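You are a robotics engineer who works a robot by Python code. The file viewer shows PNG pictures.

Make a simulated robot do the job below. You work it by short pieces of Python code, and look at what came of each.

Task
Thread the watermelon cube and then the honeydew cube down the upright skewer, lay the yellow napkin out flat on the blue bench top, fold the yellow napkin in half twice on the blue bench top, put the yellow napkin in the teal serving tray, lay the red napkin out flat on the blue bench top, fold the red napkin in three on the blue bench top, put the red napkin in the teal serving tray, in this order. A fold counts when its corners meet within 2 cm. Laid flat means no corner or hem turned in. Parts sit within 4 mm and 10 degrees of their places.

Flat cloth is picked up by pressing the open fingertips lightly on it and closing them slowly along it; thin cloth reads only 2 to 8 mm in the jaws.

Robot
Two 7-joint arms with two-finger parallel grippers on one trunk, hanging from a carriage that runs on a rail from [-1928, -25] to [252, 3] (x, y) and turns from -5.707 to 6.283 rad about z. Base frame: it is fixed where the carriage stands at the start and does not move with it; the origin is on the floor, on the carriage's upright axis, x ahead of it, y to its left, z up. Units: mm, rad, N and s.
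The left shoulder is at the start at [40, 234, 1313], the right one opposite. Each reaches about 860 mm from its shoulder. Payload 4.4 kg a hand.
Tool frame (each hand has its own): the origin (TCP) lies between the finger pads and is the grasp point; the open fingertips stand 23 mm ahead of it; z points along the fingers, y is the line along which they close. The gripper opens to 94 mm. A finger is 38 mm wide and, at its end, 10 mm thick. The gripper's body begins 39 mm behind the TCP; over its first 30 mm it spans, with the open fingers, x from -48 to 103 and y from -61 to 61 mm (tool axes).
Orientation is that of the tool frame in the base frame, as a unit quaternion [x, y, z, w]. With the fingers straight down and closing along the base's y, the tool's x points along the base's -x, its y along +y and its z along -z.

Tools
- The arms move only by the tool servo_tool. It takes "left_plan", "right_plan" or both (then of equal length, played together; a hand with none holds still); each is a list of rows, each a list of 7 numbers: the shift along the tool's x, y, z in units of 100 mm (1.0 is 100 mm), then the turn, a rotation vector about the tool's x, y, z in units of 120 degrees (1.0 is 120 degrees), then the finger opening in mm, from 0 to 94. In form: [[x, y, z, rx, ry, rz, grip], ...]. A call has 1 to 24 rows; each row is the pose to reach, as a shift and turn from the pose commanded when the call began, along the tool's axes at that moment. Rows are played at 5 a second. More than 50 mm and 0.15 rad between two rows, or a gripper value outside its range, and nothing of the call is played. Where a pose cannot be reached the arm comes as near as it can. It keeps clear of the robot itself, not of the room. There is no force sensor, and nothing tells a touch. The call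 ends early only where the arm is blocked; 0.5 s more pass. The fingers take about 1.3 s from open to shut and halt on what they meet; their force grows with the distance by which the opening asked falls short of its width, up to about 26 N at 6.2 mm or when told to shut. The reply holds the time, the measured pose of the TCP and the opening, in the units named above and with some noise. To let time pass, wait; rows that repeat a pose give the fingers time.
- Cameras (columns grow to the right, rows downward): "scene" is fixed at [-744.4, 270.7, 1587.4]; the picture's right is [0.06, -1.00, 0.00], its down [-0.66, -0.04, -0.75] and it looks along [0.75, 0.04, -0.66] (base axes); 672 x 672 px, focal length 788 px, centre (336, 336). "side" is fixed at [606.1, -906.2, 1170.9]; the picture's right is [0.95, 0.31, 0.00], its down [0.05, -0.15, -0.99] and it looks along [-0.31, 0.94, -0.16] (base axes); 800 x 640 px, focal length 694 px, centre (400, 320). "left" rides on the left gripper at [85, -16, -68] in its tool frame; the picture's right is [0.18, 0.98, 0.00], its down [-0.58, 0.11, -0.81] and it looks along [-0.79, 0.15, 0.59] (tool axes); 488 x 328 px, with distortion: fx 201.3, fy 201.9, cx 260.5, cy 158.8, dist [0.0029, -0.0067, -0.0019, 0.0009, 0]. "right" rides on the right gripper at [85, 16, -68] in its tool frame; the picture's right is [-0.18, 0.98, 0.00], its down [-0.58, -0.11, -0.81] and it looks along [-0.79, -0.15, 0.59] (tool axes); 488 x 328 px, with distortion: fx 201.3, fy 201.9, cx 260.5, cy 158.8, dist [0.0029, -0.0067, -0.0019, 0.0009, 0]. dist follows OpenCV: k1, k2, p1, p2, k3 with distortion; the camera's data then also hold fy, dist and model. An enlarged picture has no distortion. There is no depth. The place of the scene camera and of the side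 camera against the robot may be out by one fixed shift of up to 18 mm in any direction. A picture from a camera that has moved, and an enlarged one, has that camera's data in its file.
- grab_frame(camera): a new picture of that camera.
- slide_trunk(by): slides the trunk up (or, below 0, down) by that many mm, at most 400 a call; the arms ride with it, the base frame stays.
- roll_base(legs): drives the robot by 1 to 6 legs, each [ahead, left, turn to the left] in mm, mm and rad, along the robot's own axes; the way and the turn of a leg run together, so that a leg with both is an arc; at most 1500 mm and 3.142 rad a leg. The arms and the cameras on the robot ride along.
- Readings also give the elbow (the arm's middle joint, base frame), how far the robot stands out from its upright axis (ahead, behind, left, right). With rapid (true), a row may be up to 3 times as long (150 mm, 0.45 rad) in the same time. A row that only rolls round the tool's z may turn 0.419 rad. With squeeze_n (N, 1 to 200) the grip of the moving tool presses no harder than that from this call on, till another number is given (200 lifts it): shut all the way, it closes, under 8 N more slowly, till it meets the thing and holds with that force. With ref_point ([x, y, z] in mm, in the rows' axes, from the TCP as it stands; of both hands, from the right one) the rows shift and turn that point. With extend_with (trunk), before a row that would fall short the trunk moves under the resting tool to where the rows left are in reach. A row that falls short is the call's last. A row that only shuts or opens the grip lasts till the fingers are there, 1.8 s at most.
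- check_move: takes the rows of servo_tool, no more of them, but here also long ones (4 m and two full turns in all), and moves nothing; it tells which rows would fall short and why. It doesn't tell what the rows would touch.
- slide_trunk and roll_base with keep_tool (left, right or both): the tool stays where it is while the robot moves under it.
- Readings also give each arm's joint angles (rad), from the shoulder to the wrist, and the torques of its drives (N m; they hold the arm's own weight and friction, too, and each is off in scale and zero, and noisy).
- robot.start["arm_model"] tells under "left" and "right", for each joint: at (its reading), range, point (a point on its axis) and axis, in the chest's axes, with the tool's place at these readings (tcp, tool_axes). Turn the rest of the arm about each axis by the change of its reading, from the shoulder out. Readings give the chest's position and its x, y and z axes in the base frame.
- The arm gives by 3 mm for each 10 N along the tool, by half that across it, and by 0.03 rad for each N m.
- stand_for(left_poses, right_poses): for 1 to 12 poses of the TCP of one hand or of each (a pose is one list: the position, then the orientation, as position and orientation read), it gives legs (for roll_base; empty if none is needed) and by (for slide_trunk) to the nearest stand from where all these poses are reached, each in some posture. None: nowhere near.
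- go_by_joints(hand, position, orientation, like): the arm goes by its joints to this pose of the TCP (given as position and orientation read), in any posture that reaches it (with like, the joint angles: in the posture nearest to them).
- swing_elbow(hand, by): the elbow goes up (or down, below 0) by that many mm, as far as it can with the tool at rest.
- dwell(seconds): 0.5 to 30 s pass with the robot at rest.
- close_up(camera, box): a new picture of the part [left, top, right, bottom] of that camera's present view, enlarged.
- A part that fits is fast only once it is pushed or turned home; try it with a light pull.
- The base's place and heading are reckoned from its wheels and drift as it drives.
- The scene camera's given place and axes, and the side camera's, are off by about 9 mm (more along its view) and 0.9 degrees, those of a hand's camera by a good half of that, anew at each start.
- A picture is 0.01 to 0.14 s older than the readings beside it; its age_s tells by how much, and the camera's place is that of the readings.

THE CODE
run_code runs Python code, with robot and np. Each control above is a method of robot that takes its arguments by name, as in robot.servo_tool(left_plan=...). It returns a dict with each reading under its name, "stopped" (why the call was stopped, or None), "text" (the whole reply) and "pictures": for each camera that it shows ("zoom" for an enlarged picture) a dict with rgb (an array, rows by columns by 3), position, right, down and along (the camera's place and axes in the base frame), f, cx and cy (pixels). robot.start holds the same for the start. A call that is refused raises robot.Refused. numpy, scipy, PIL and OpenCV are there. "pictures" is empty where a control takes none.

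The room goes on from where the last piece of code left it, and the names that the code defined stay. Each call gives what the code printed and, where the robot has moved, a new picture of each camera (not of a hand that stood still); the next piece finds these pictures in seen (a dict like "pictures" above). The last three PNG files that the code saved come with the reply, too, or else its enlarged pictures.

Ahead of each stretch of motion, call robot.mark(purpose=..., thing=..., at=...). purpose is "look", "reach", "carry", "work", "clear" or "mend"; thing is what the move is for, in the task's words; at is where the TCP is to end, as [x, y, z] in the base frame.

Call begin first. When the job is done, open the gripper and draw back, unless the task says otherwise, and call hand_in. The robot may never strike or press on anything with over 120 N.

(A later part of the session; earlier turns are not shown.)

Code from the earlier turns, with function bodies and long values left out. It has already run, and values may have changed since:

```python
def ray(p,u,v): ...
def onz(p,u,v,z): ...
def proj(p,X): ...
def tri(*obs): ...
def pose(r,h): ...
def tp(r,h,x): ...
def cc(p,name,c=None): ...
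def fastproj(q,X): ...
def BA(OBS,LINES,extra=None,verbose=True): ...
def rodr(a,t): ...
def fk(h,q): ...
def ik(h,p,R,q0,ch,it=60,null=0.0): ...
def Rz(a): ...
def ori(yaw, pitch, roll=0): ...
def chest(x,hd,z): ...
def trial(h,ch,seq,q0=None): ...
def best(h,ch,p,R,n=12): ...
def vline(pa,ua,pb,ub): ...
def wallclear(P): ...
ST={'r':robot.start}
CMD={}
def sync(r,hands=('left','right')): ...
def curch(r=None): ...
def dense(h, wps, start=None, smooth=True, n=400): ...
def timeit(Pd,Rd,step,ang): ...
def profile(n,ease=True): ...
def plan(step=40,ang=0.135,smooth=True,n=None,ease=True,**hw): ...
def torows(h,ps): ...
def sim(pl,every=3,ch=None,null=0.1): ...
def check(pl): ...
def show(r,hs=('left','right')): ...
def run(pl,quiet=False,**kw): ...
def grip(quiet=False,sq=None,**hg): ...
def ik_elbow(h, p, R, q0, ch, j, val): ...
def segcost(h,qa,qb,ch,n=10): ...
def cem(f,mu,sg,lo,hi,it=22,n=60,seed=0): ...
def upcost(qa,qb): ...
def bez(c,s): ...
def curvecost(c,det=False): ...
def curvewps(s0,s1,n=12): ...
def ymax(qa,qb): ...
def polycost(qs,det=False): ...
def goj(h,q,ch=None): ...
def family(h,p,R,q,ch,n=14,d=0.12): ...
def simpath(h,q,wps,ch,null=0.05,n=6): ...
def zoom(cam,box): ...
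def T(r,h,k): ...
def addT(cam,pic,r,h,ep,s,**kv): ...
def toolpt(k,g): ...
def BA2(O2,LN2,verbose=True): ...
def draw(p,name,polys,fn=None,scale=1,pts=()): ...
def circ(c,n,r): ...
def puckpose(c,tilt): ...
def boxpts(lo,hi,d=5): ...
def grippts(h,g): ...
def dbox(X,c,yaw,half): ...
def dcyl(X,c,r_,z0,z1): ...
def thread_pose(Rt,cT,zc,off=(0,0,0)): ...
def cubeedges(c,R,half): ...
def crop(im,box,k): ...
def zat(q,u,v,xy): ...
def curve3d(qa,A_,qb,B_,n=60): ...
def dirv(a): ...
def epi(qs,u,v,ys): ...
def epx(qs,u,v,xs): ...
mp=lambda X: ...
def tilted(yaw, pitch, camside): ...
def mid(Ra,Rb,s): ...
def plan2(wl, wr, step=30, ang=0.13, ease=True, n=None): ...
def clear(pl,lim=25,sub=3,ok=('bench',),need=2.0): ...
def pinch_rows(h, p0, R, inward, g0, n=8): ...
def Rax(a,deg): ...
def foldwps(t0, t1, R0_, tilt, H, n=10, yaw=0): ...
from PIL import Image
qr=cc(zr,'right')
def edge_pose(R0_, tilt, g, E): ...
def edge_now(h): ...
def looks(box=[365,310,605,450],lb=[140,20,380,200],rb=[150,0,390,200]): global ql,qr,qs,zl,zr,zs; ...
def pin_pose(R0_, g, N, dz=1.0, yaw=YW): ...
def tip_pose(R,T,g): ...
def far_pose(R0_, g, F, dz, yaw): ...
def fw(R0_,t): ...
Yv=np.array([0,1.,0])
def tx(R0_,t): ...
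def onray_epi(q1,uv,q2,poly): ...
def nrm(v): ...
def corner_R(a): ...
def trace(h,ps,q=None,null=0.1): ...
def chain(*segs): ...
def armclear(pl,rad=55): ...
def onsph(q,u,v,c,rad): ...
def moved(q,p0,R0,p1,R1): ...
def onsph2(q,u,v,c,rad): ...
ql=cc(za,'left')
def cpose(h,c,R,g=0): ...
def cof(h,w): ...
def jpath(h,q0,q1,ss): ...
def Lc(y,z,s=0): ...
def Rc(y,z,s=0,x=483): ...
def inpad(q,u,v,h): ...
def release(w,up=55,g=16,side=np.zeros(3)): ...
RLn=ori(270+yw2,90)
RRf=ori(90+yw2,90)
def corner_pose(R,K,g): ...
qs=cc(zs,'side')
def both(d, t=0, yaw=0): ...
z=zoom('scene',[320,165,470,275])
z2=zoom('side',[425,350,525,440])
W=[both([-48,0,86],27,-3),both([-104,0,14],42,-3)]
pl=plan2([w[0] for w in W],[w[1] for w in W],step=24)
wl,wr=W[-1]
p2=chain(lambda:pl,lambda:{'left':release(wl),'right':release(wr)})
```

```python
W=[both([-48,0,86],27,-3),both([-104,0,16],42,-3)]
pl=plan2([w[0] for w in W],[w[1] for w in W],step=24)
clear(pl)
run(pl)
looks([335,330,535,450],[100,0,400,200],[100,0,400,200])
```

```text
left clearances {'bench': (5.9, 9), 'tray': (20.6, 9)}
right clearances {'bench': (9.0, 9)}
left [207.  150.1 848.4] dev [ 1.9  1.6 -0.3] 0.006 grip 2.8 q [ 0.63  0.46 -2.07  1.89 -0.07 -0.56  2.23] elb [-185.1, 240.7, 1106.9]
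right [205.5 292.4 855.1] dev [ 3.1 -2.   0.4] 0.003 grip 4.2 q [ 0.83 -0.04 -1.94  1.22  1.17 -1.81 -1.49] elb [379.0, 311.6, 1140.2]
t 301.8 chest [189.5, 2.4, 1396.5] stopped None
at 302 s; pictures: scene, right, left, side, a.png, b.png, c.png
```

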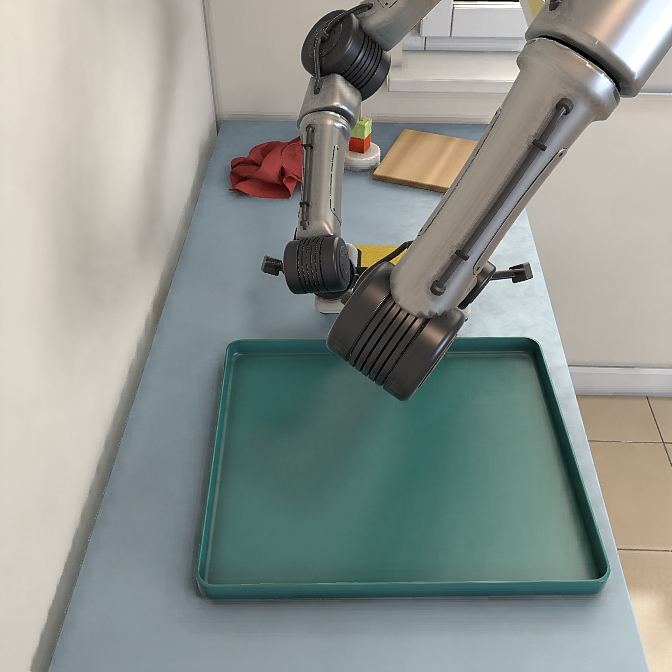

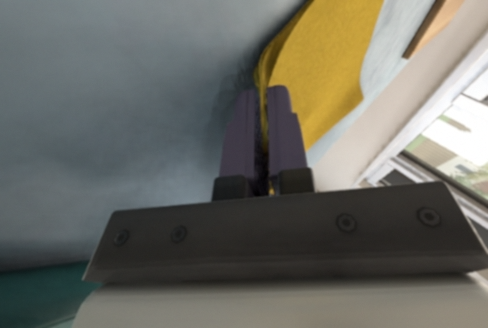

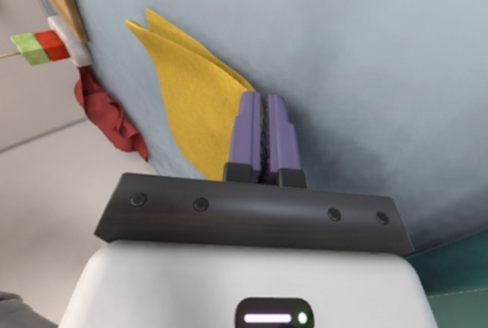

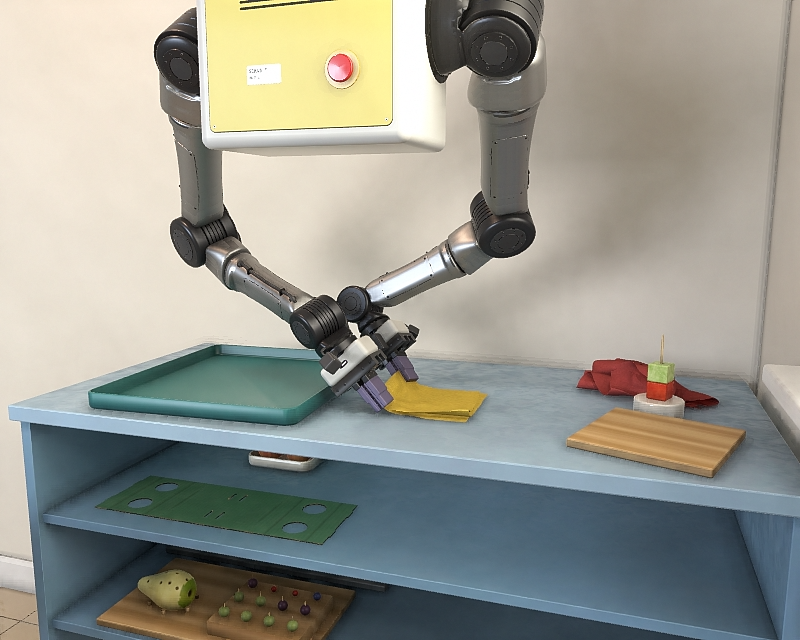

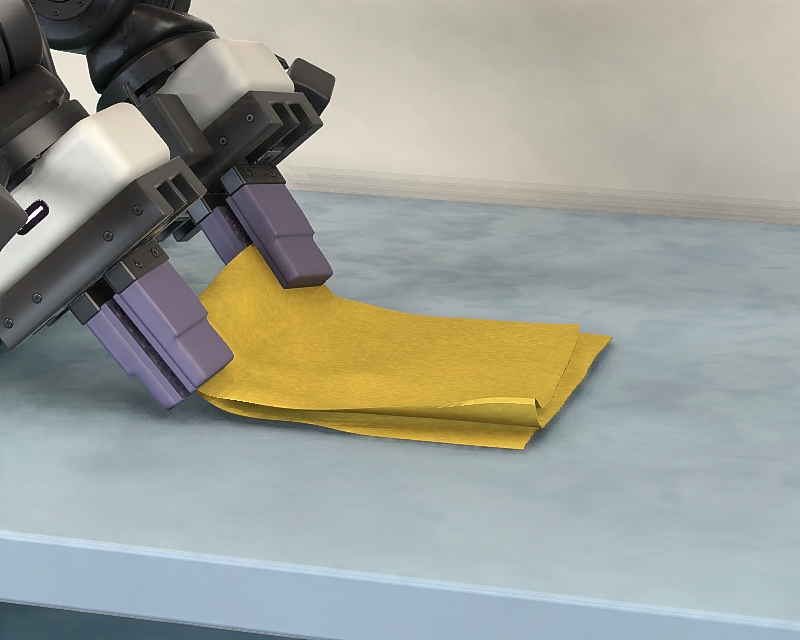

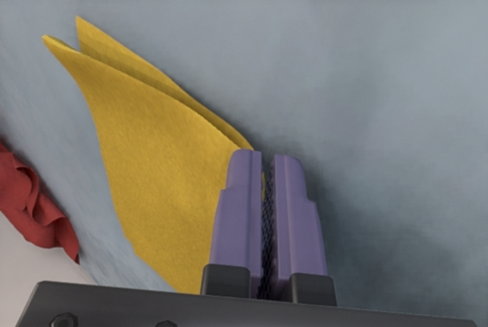

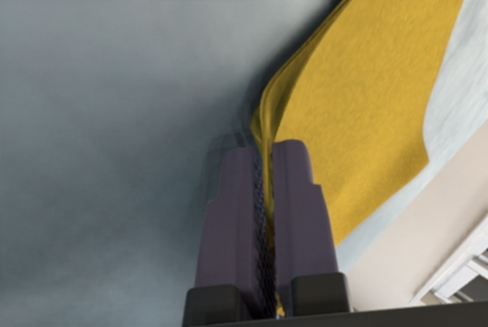

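```python
z2=zoom('side',[450,380,500,430]);Image.fromarray(z2['rgb']).save('/tmp/a.png');q2=cc(z2,'side')
z3=zoom('left',[110,0,190,54]);Image.fromarray(z3['rgb']).save('/tmp/b.png');q3=cc(z3,'left')
z4=zoom('right',[280,0,420,120]);Image.fromarray(z4['rgb']).save('/tmp/c.png');q4=cc(z4,'right')
print(tri((qs,523,449),(ql,77,16)),tri((qs,537,399),(ql,42,37)))
for uv in [(579,324),(613,336),(523,449)]:
    print(uv,[onz(qs,*uv,z) for z in (821,824,827)])
print(onz(qr,428,162,825))
```

```text
(array([363.4, 136.9, 821.5]), array([0.5, 0.5])) (array([366.7, 145.1, 840.2]), array([0.4, 0.4]))
(579, 324) [array([342.9, 333.7, 821. ]), array([345.2, 322.7, 824. ]), array([347.6, 311.7, 827. ])]
(613, 336) [array([362.3, 318. , 821. ]), array([364.5, 307.2, 824. ]), array([366.7, 296.3, 827. ])]
(523, 449) [array([363.2, 136.9, 821. ]), array([365.3, 127.7, 824. ]), array([367.5, 118.4, 827. ])]
[420.1  76.3 825. ]
at 302 s; pictures: a.png, b.png, c.png
```

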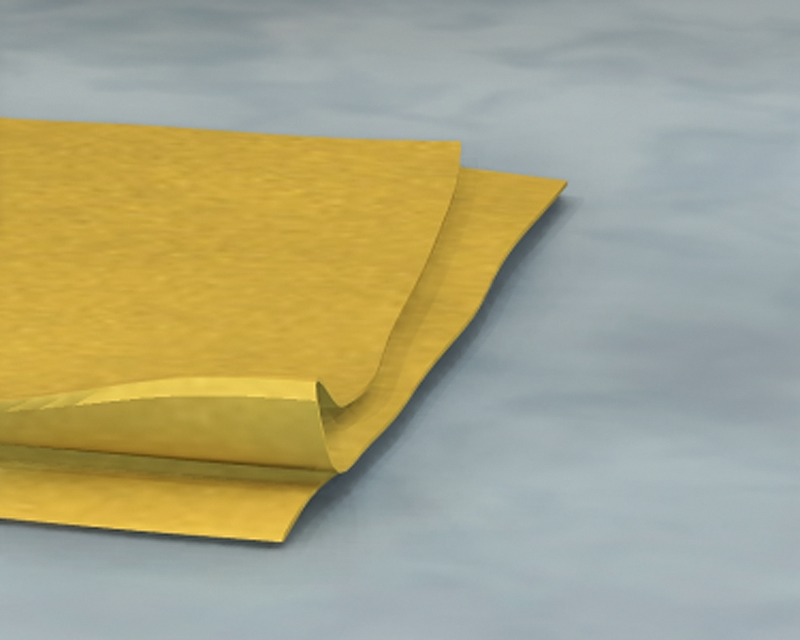

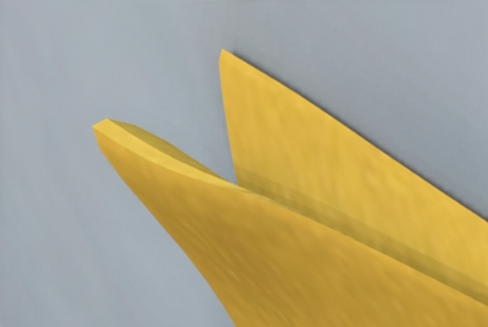

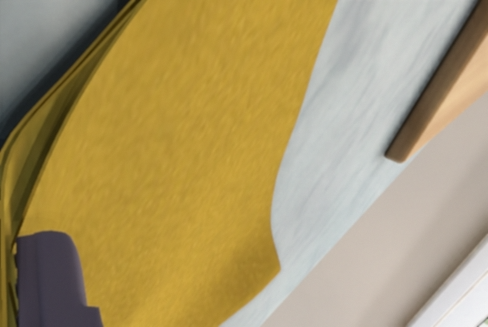

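```python
wl,wr=both([-104,0,16],42,-3)
print(np.round(RLn,2),np.round(RRf,2))
p2=chain(lambda:{'left':release(wl),'right':release(wr)},
  lambda:plan(step=35,left=[([168,140,945],Rax(Yv,-20)@RLn,50),([185,125,965],RLn,70)],
              right=[([190,300,955],Rax(Yv,-22)@RRf,50),([285,325,955],Rz(-15)@RRf,70)]))
print(np.round(p2['left'][5][1],2),np.round(Rax(Yv,-20)@RLn,2))
clear(p2);armclear(p2);check(p2)
```

```text
[[ 0.1 -1.   0. ]
 [-1.  -0.1 -0. ]
 [ 0.   0.  -1. ]] [[-0.1  1.  -0. ]
 [ 1.   0.1  0. ]
 [ 0.  -0.  -1. ]]
[[ 0.  -0.7  0.7]
 [-1.  -0.   0. ]
 [ 0.  -0.7 -0.7]] [[ 0.1 -0.9  0.3]
 [-1.  -0.1 -0. ]
 [ 0.  -0.3 -0.9]]
left clearances {'bench': (2.0, 2), 'tray': (20.6, 1)}
right clearances {'bench': (5.2, 2)}
left margin 0.21 err 0.0 dq 0.16 end [ 0.55  0.29 -1.81  2.24  0.48 -1.8   2.02] forearm {}
right margin 0.15 err 0.0 dq 0.16 end [ 1.08  0.53 -1.92  2.04  0.9  -1.28 -1.27] forearm {}
every row is in reach
at 302 s; pictures: scene, side
```

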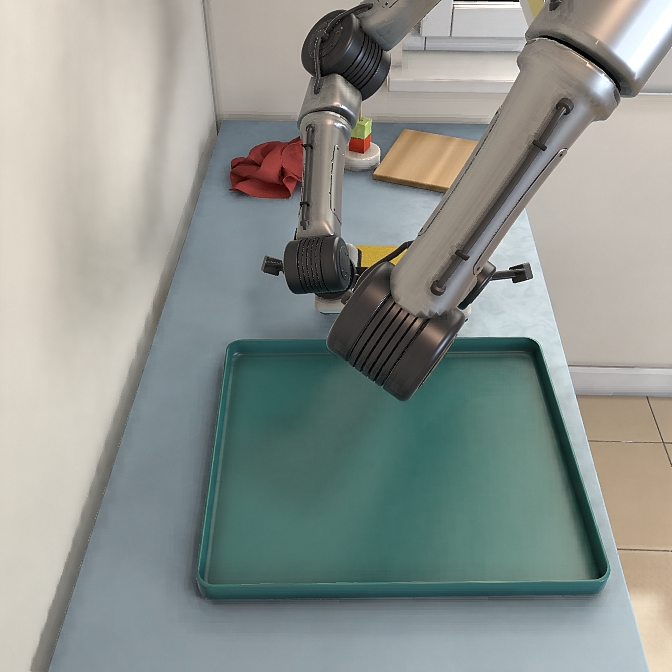

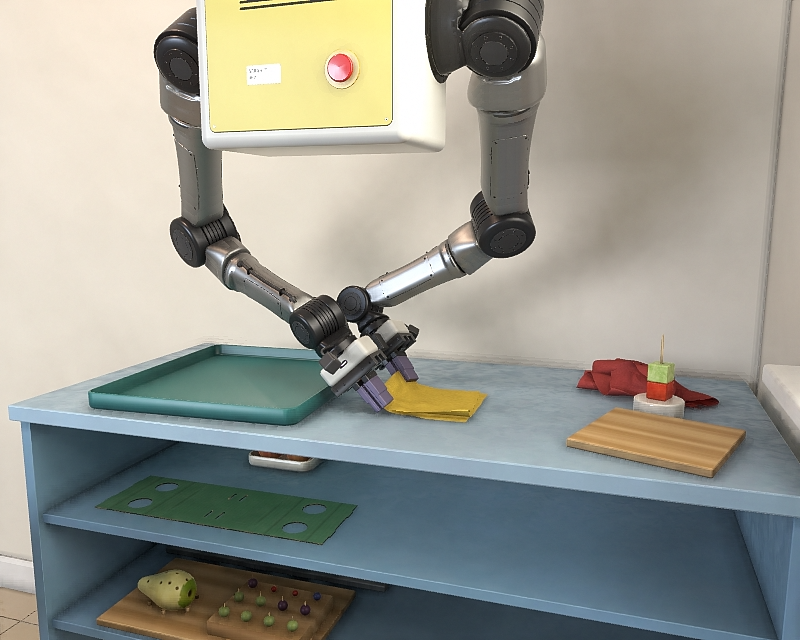

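```python
robot.mark(purpose='clear',thing='yellow napkin',at=[185,125,965])
run(p2)
looks([365,340,525,440],[100,0,400,200],[100,0,400,200])
```

```text
left [186.5 124.6 966.6] dev [ 1.5 -0.4  1.6] 0.005 grip 73.1 q [ 0.85  0.17 -2.07  2.24  0.65 -1.61  2.31] elb [-79.0, 315.3, 1140.1]
right [284.9 326.3 955.3] dev [-0.1  1.3  0.3] 0.004 grip 73.3 q [ 1.12  0.52 -1.96  2.03  0.91 -1.24 -1.25] elb [587.9, 339.7, 1236.1]
t 306.4 chest [188.5, 2.5, 1396.8] stopped None
at 306 s; pictures: scene, right, left, side, a.png, b.png, c.png
```

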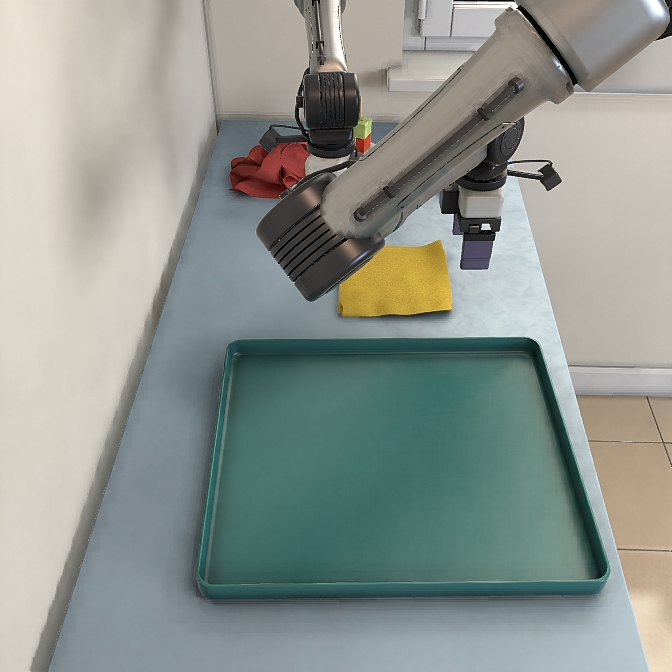

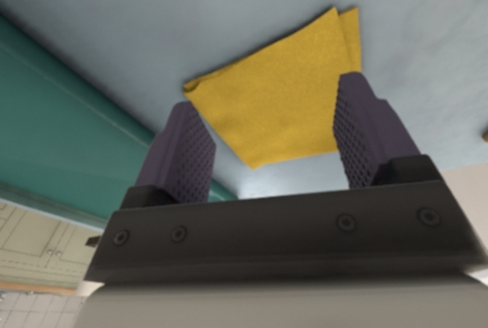

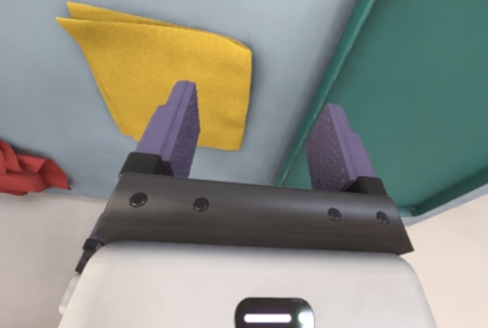

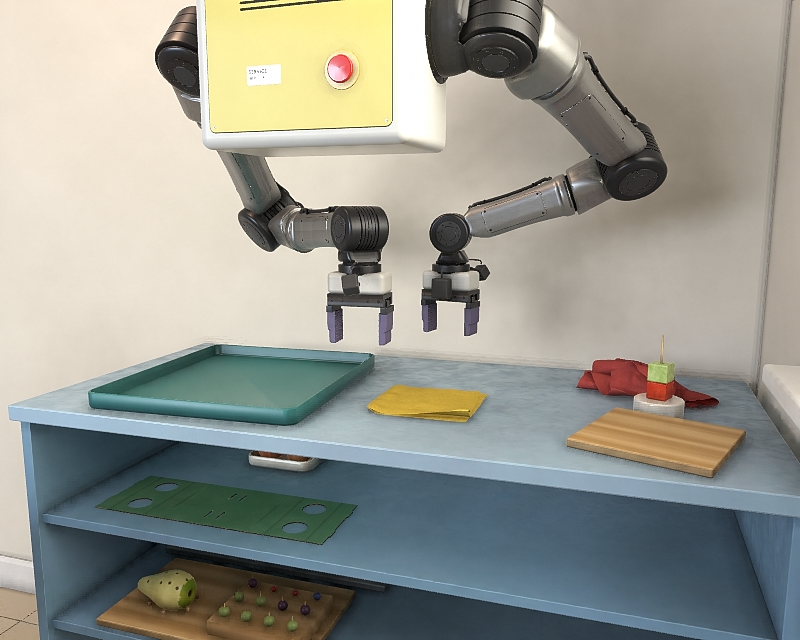

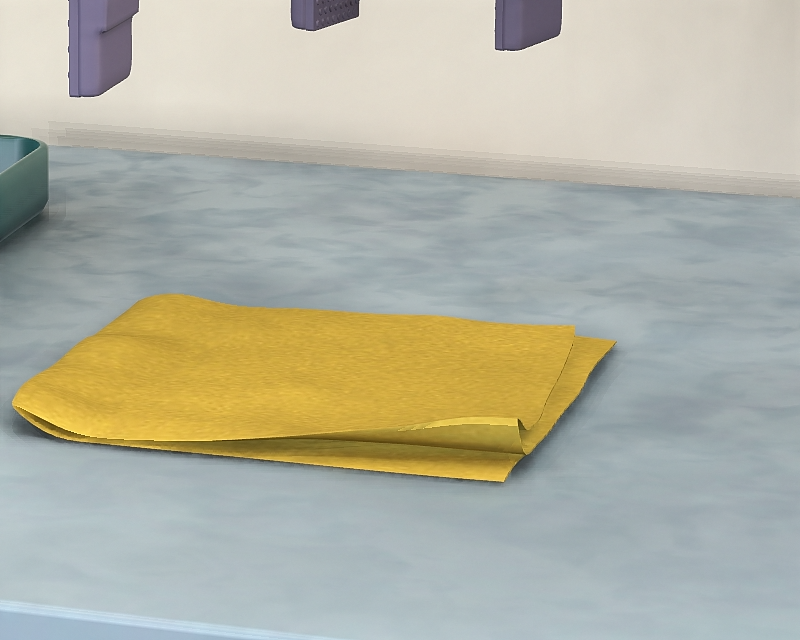

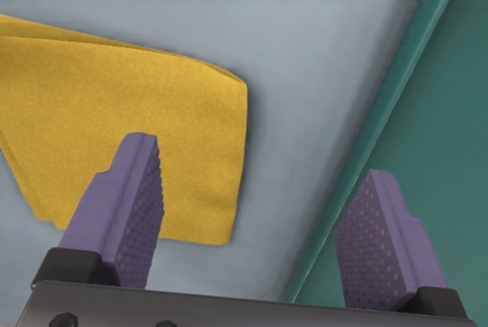

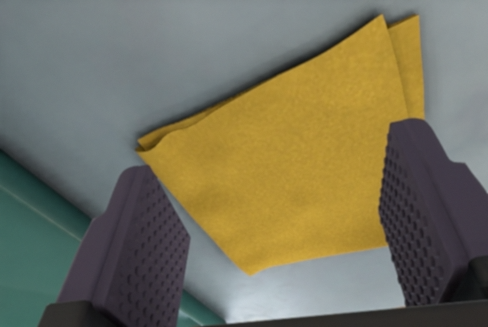

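```python
z2=zoom('right',[310,0,385,50]);Image.fromarray(z2['rgb']).save('/tmp/a.png');q2=cc(z2,'right')
z3=zoom('right',[165,60,255,120]);Image.fromarray(z3['rgb']).save('/tmp/b.png');q3=cc(z3,'right')
z4=zoom('scene',[330,215,460,345]);Image.fromarray(z4['rgb']).save('/tmp/c.png');q4=cc(z4,'scene')
print('Q1',tri((qs,574,326),(qr,382,14)),'Q2',tri((qs,616,341),(qr,418,14)))
print('near',tri((qs,519,419),(qr,1,1))[0]*0, onz(qs,505,482,821.5))
print('far fold',onz(qr,137,147,826),onz(qr,138,150,832),'centre',onz(qr,250,276,828),tri((qr,250,276),(ql,247,84),(qs,13,404)))
```

```text
Q1 (array([346.1, 321.6, 824. ]), array([0.5, 0.5])) Q2 (array([363.5, 313.8, 821.9]), array([0.4, 0.4]))
near [0. 0. 0.] [364.1 134.8 821.5]
far fold [183.7 307.5 826. ] [186.8 308.2 832. ] centre [191.6 135.4 828. ] (array([193.8, 138. , 829.9]), array([1. , 1.3, 0.3]))
at 306 s; pictures: a.png, b.png, c.png
```

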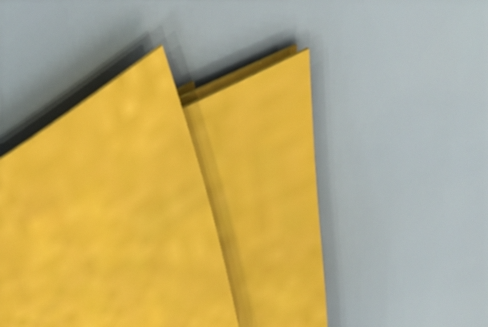

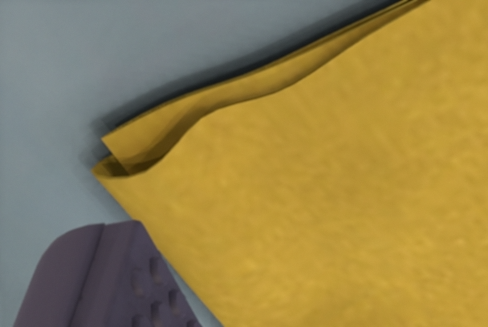

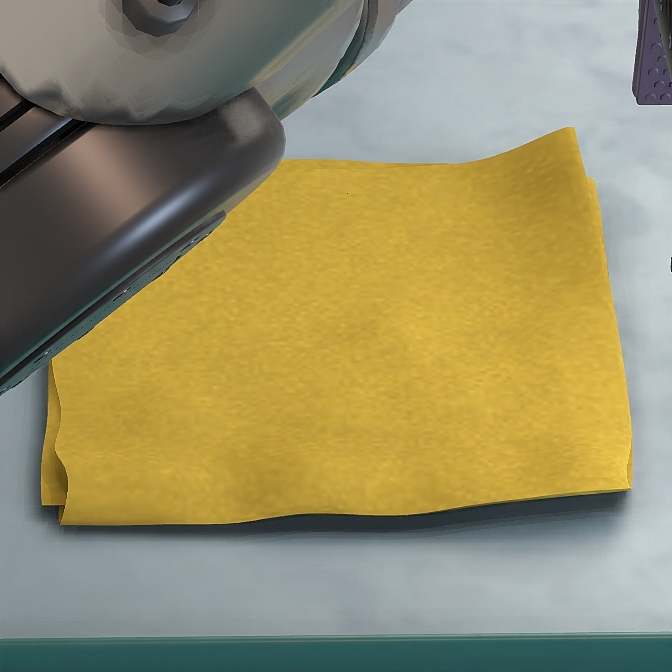

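```python
for n,uv,z in [('Q1',(162,46),824),('Q2',(310,48),822.5),('Q3',(297,44),821.4),('Q4',(193,82),820.3)]: print(n,onz(q2,*uv,z))
Ri=ori(90-18,90);di=Ri[:,1]*np.sign(Ri[0,1]);print(di)
c0=np.array([291,284,842.5])
pl=plan(step=28,right=[(c0+[0,6,50],Ri,78),(c0+[0,0,10],Ri,78),(c0,Ri,78)])
clear(pl);armclear(pl)
robot.mark(purpose='mend',thing='yellow napkin',at=list(map(float,c0)))
run(pl)
print(pose(ST['r'],'right')[1][2])
looks([365,340,525,440],[100,0,400,200],[100,0,400,200])
```

```text
Q1 [346.7 321.7 824. ]
Q2 [364.2 313.7 822.5]
Q3 [363.  314.4 821.4]
Q4 [350.7 314.6 820.3]
[ 1.  -0.3  0. ]
right clearances {'bench': (0.5, 6)}
right margin 0.48 err 0.0 dq 0.07 end [ 0.82  0.51 -1.92  1.82  0.67 -1.17 -1.2 ] forearm {}
right [291.4 283.6 846.4] dev [ 0.4 -0.4  3.9] 0.004 grip 76.6 q [ 0.9   0.48 -2.02  1.83  0.7  -1.12 -1.13] elb [575.4, 302.0, 1169.1]
t 308.3 chest [188.7, 2.7, 1396.9] stopped None
[ 0. -0. -1.]
at 308 s; pictures: scene, right, side, a.png, b.png, c.png
```

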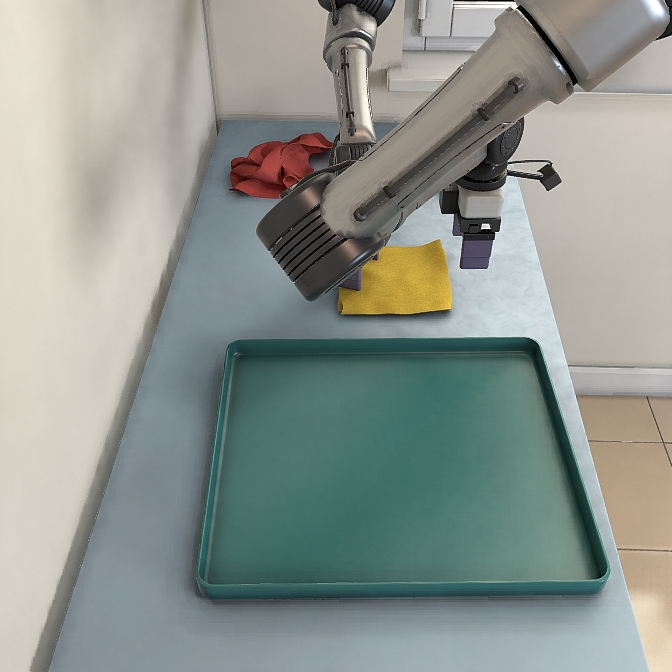

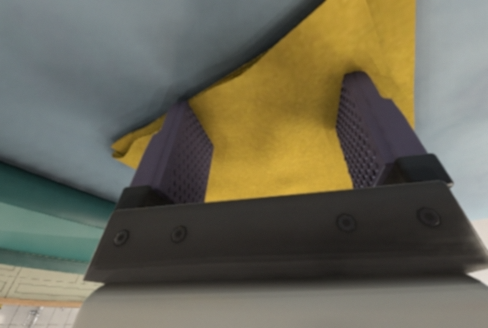

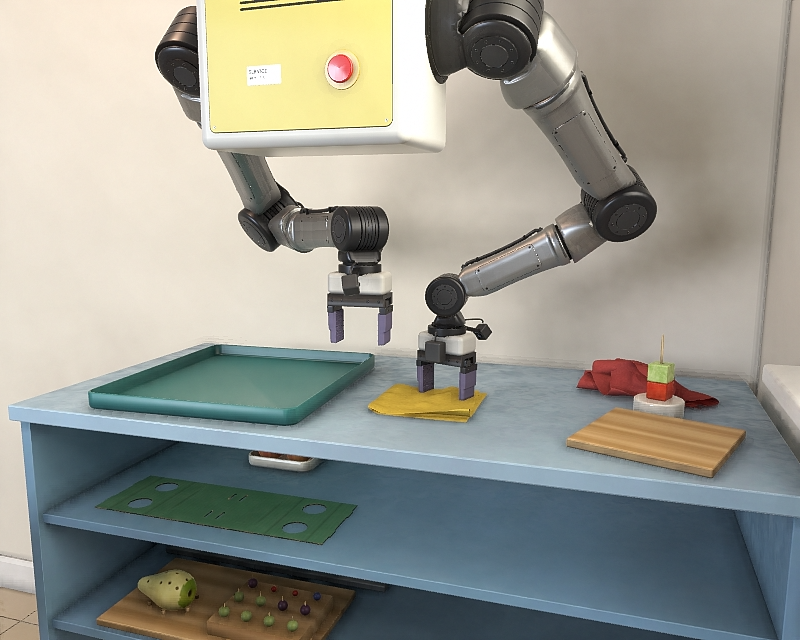

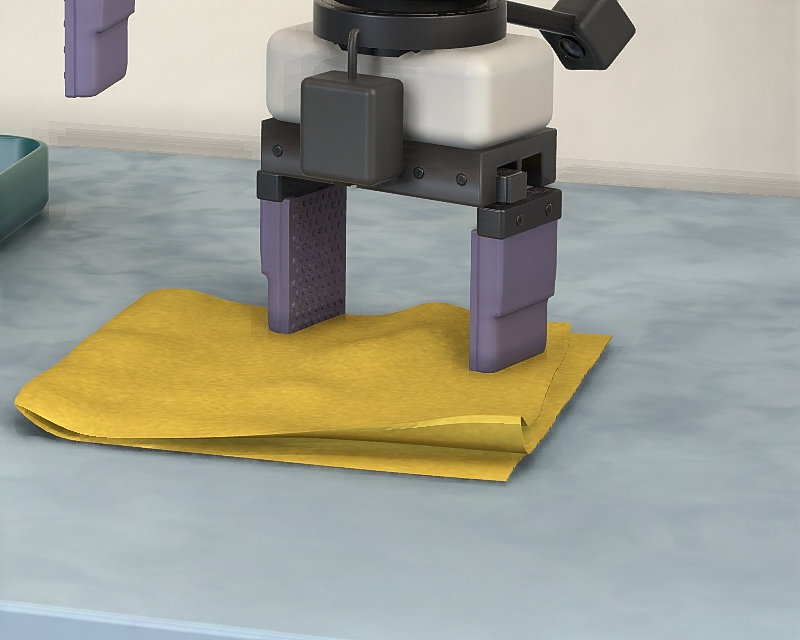

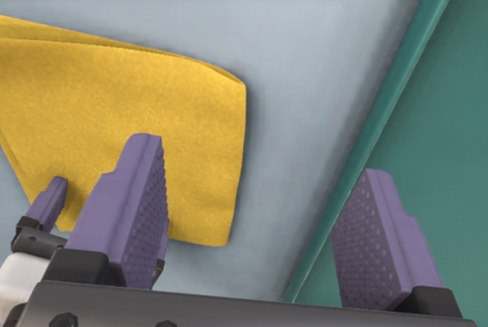

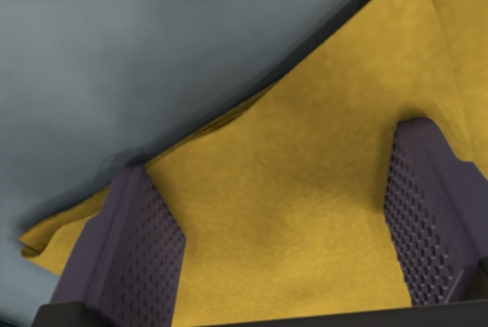

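```python
rows=[(c0+di*(78-g)/2,Ri,g) for g in (74.2,70.4,66.6,62.8)]
run({'right':rows})
looks([365,340,525,440],[100,0,400,200],[100,0,400,200])
```

```text
right [297.3 282.3 846.1] dev [-0.9  0.6  3.6] 0.004 grip 62.1 q [ 0.91  0.49 -2.04  1.84  0.69 -1.11 -1.12] elb [577.0, 298.7, 1175.3]
t 310.1 chest [188.3, 2.2, 1396.5] stopped None
at 310 s; pictures: scene, right, side, a.png, b.png, c.png
```

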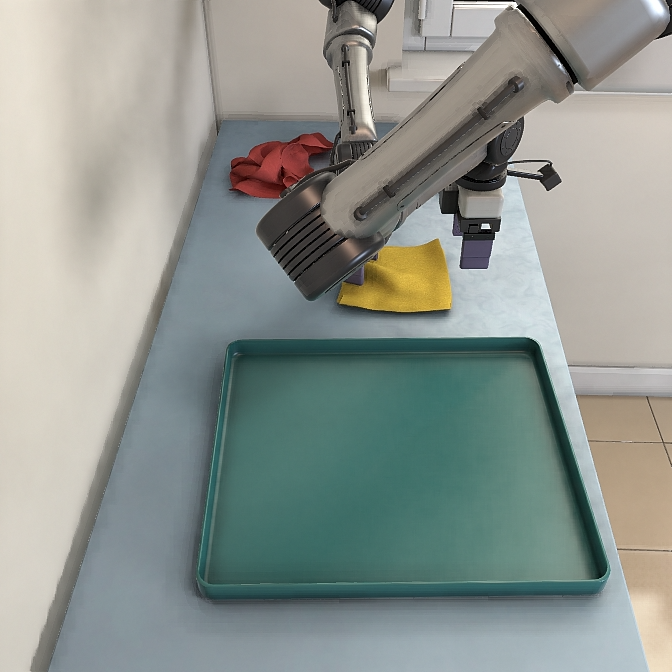

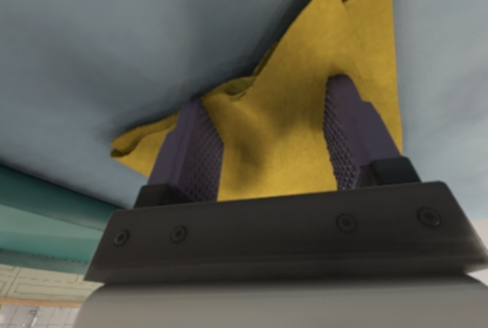

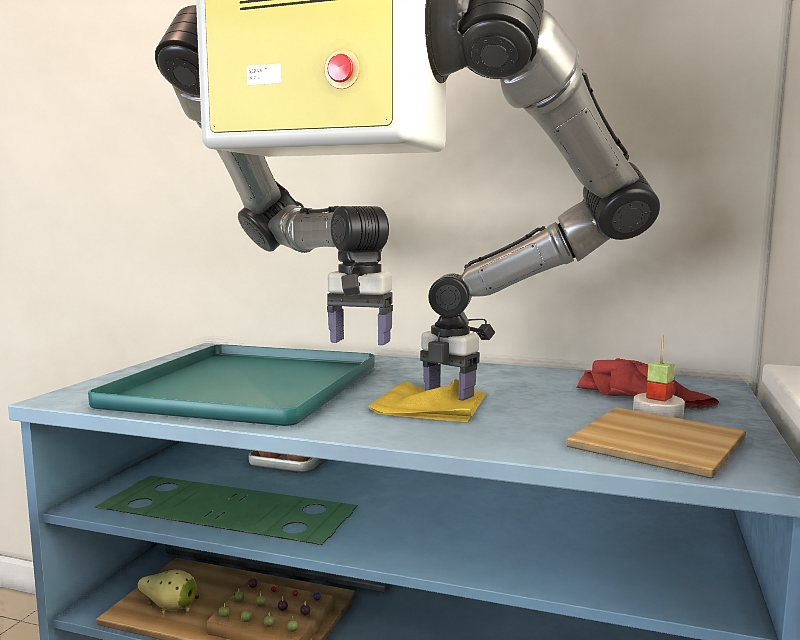

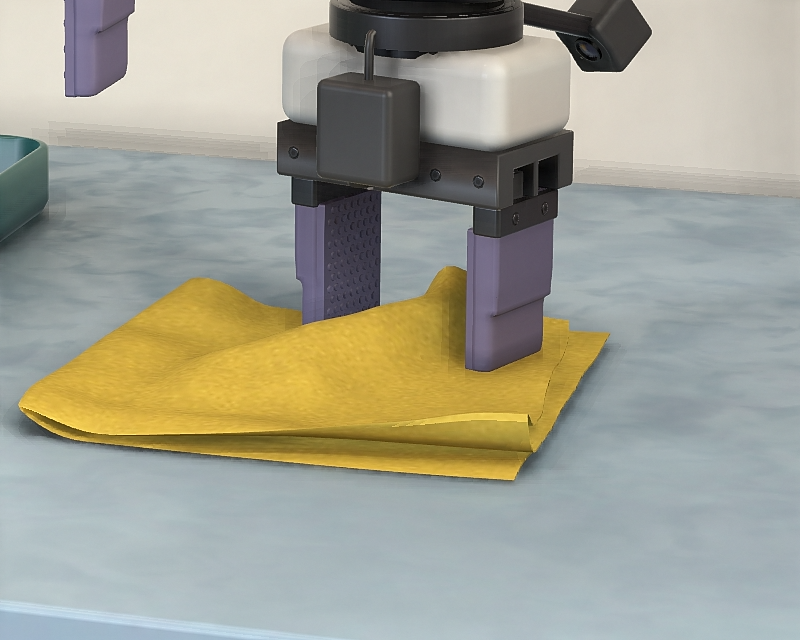

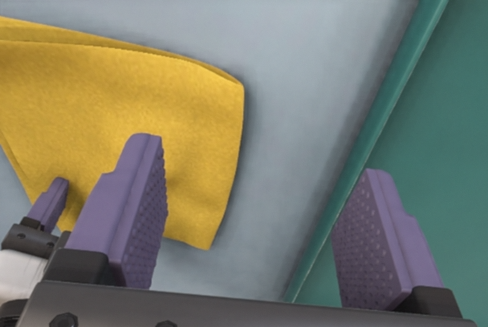

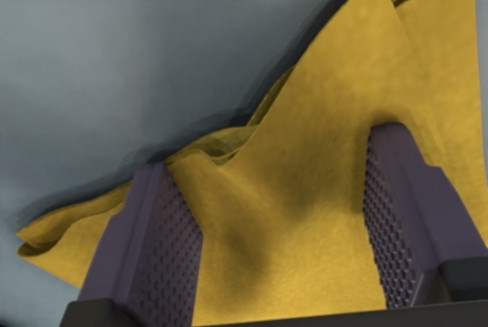

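```python
z2=zoom('right',[190,30,310,120]);Image.fromarray(z2['rgb']).save('/tmp/a.png');q2=cc(z2,'right')
z3=zoom('right',[100,105,190,175]);Image.fromarray(z3['rgb']).save('/tmp/b.png');q3=cc(z3,'right')
z4=zoom('right',[290,0,410,80]);Image.fromarray(z4['rgb']).save('/tmp/c.png');q4=cc(z4,'right')
```

```text
at 310 s; pictures: a.png, b.png, c.png
```

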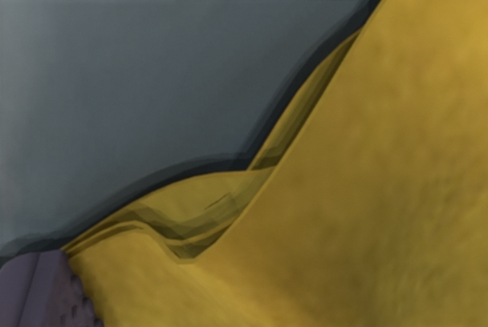

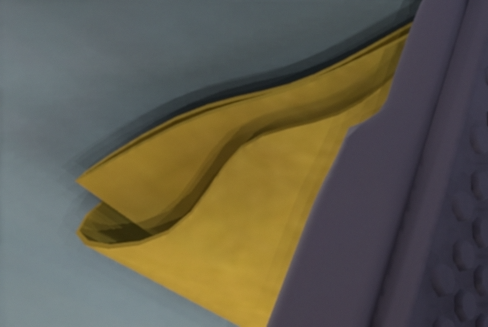

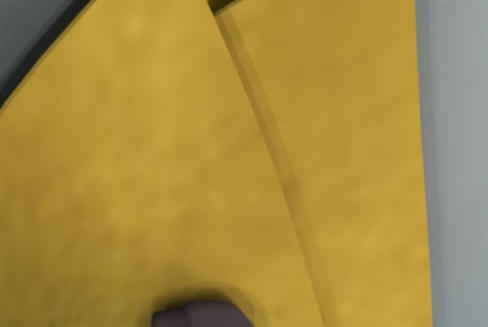

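```python
def jog_pose(g,xB,y,dz,zA,yaw=0):
    # xB: foot of the +x pad; the -x finger's inner edge stands at height zA, the +x finger's outer edge dz lower
    t=np.degrees(np.arcsin(dz/(g+10)));R=Rz(yaw)@Rax(Yv,t)@ori(90,90);e=R[:,1]*np.sign(R[0,1])
    Bf=np.array([xB,y,zA+g*e[2]])
    return Bf-23*R[:,2]-g/2*e,R,g
w=jog_pose(21,365.5,296,3.3,823.2+14,-3);print(w)
rows=[(c0+di*(78-g)/2,Ri,g) for g in (67,71,75,79)]
pl=chain(lambda:{'right':rows},lambda:plan(step=22,right=[(c0+[1,0,14],Ri,79),(c0+[30,6,26],None,50),w]))
clear(pl)
run(pl)
looks([400,350,520,440],[100,0,400,200],[200,0,360,107])
```

```text
(array([357.5, 296.4, 859. ]), array([[ 0.1,  1. , -0.1],
       [ 1. , -0.1,  0. ],
       [ 0. , -0.1, -1. ]]), 21)
right clearances {'bench': (0.5, 1)}
right [356.5 295.9 859.6] dev [-1.  -0.5  0.6] 0.002 grip 21.1 q [ 1.    0.67 -2.12  1.91  0.69 -0.9  -1.44] elb [635.5, 288.4, 1215.9]
t 312.7 chest [188.2, 2.0, 1396.5] stopped None
at 313 s; pictures: scene, right, side, a.png, b.png, c.png
```

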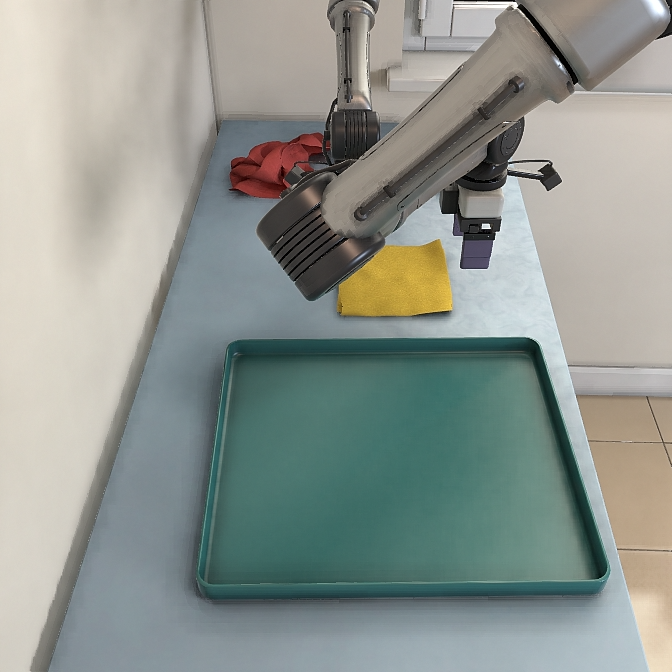

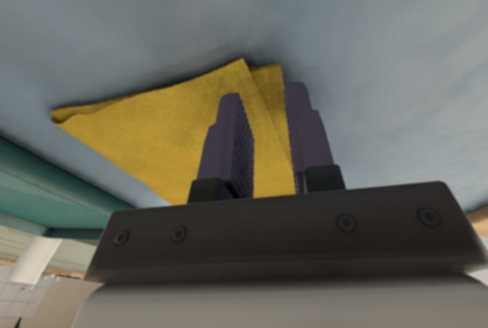

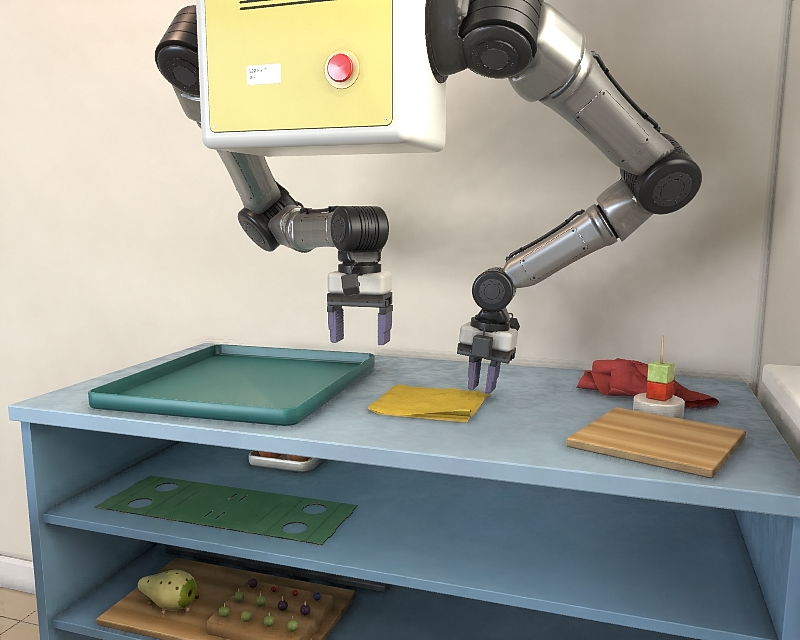

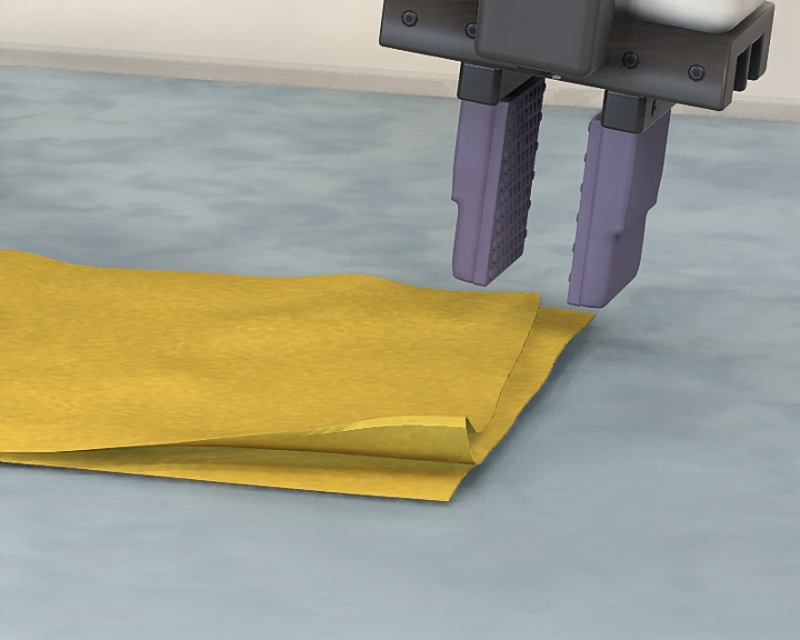

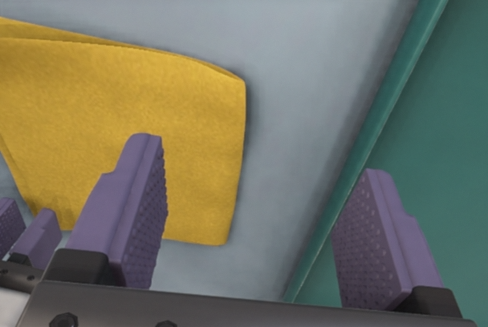

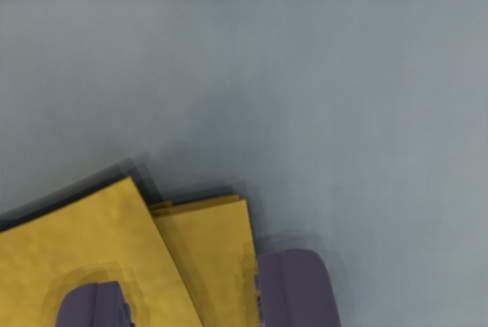

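```python
for n,uv,z in [('Q1',(131,177),824),('Q1b',(202,326),824),('Q2',(246,200),822.3),('Q2b',(259,320),822),('Q3',(239,194),821.2),('Q4',(171,201),820.3)]: print(n,onz(qr,*uv,z))
print(tri((qs,540,293),(qr,131,177)),tri((qs,595,316),(qr,246,200)))
r=ST['r'];p,R=pose(r,'right');g=r['right_grip_width']
for s in(-1,1):
    X=p+R@np.array([19,s*g/2,23]);print(X,fastproj(qr,X),fastproj(qs,X))
```

```text
Q1 [347.4 323.3 824. ]
Q1b [352.2 290.3 824. ]
Q2 [365.4 314.7 822.3]
Q2b [363.8 288.3 822. ]
Q3 [364.3 315.4 821.2]
Q4 [352.  316.  820.3]
(array([347.4, 323.4, 824.1]), array([0., 0.])) (array([365.1, 314.2, 821.4]), array([0.2, 0.2]))
[344.6 315.5 837.8] [117.6 269.1] [524.9 251.1]
[365.5 314.5 835.6] [243.8 246.7] [598.5 266.2]
at 313 s; pictures: none, as the robot has not moved
```

```python
zc=823.2-2.2
rows=[jog_pose(20,366,296,3.3,zc+h_,-3) for h_ in (9,3,0)]
rows+=[jog_pose(g,366,296,dz,zc-k*0.15,-3) for k,(g,dz) in enumerate([(20,3.3),(16.9,3.2),(13.8,3.0),(10.7,2.8),(7.6,2.6)])]
pl={'right':rows};clear(pl)
run(pl)
looks([400,350,520,440],[100,0,400,200],[180,10,340,117])
```

```text
right clearances {'bench': (-1.3, 6)}
right [365.8 297.2 845.8] dev [0.2 1.2 3.2] 0.004 grip 8.5 q [ 0.98  0.68 -2.12  1.86  0.69 -0.8  -1.48] elb [642.4, 283.1, 1215.7]
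t 314.6 chest [188.3, 2.2, 1396.4] stopped None
at 315 s; pictures: scene, right, side, a.png, b.png, c.png
```

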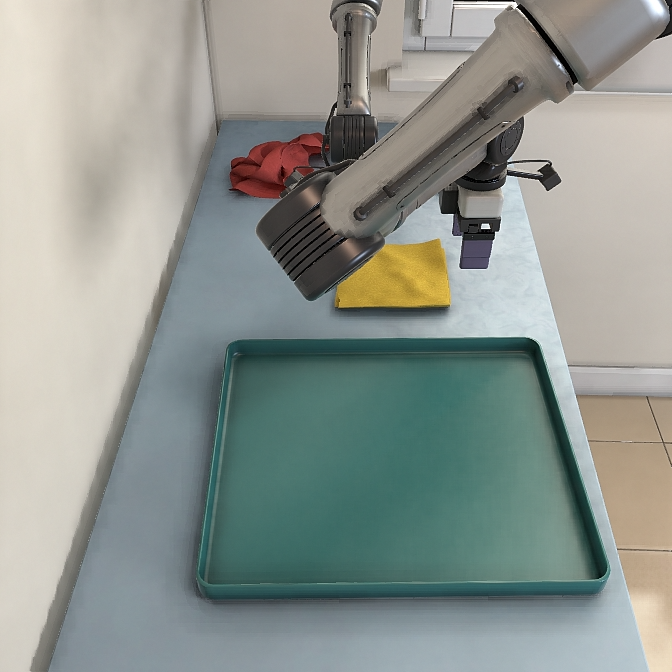

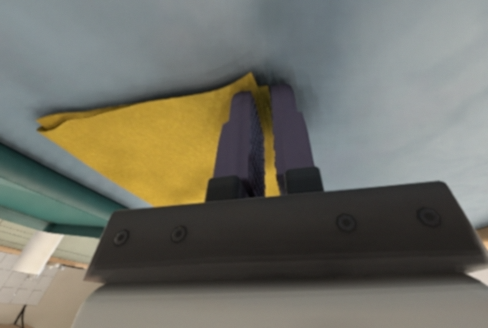

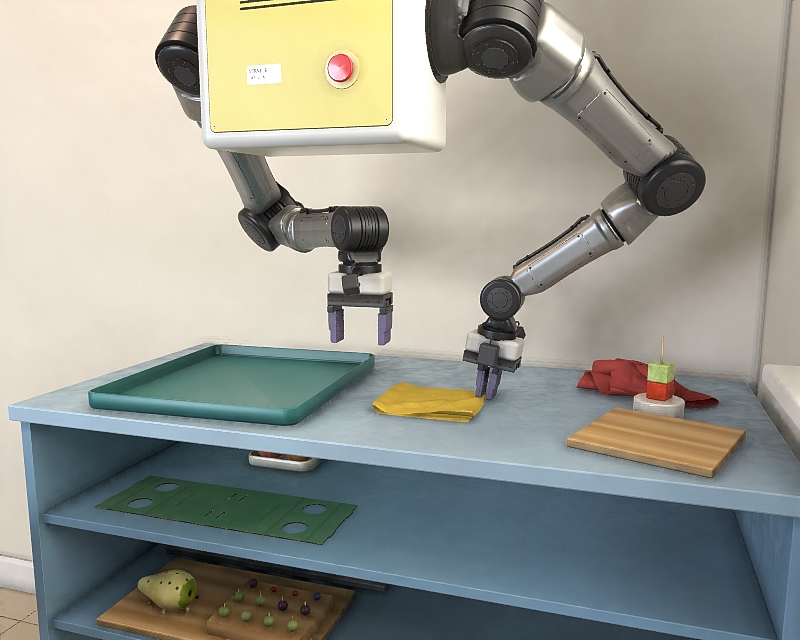

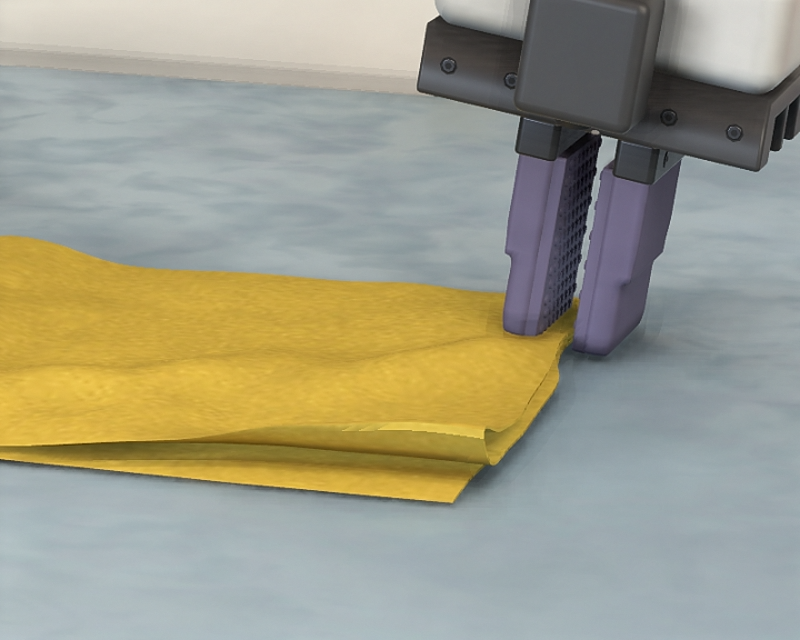

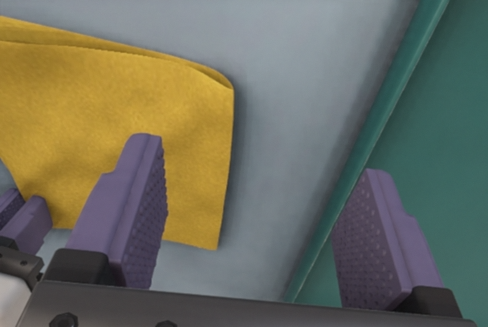

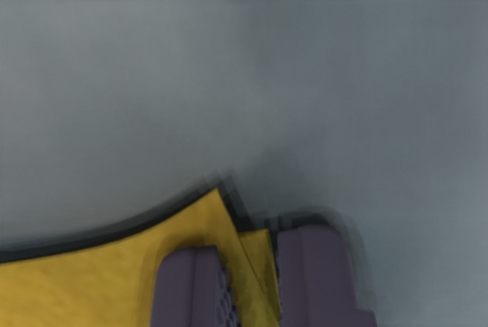

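```python
p,R=CMD['right']
pl=plan(step=16,right=[(p+[0,0,12],R,8),(np.array([358,292,885.]),ori(87,90),12)])
run(pl)
looks([360,350,520,440],[0,0,300,200],[180,10,340,117])
```

```text
right [357.7 291.6 885.6] dev [-0.3 -0.4  0.6] 0.003 grip 12.2 q [ 1.05  0.65 -2.12  1.99  0.73 -1.06 -1.41] elb [631.4, 303.6, 1227.8]
t 315.8 chest [188.2, 2.1, 1396.5] stopped None
at 316 s; pictures: scene, right, side, a.png, b.png, c.png
```

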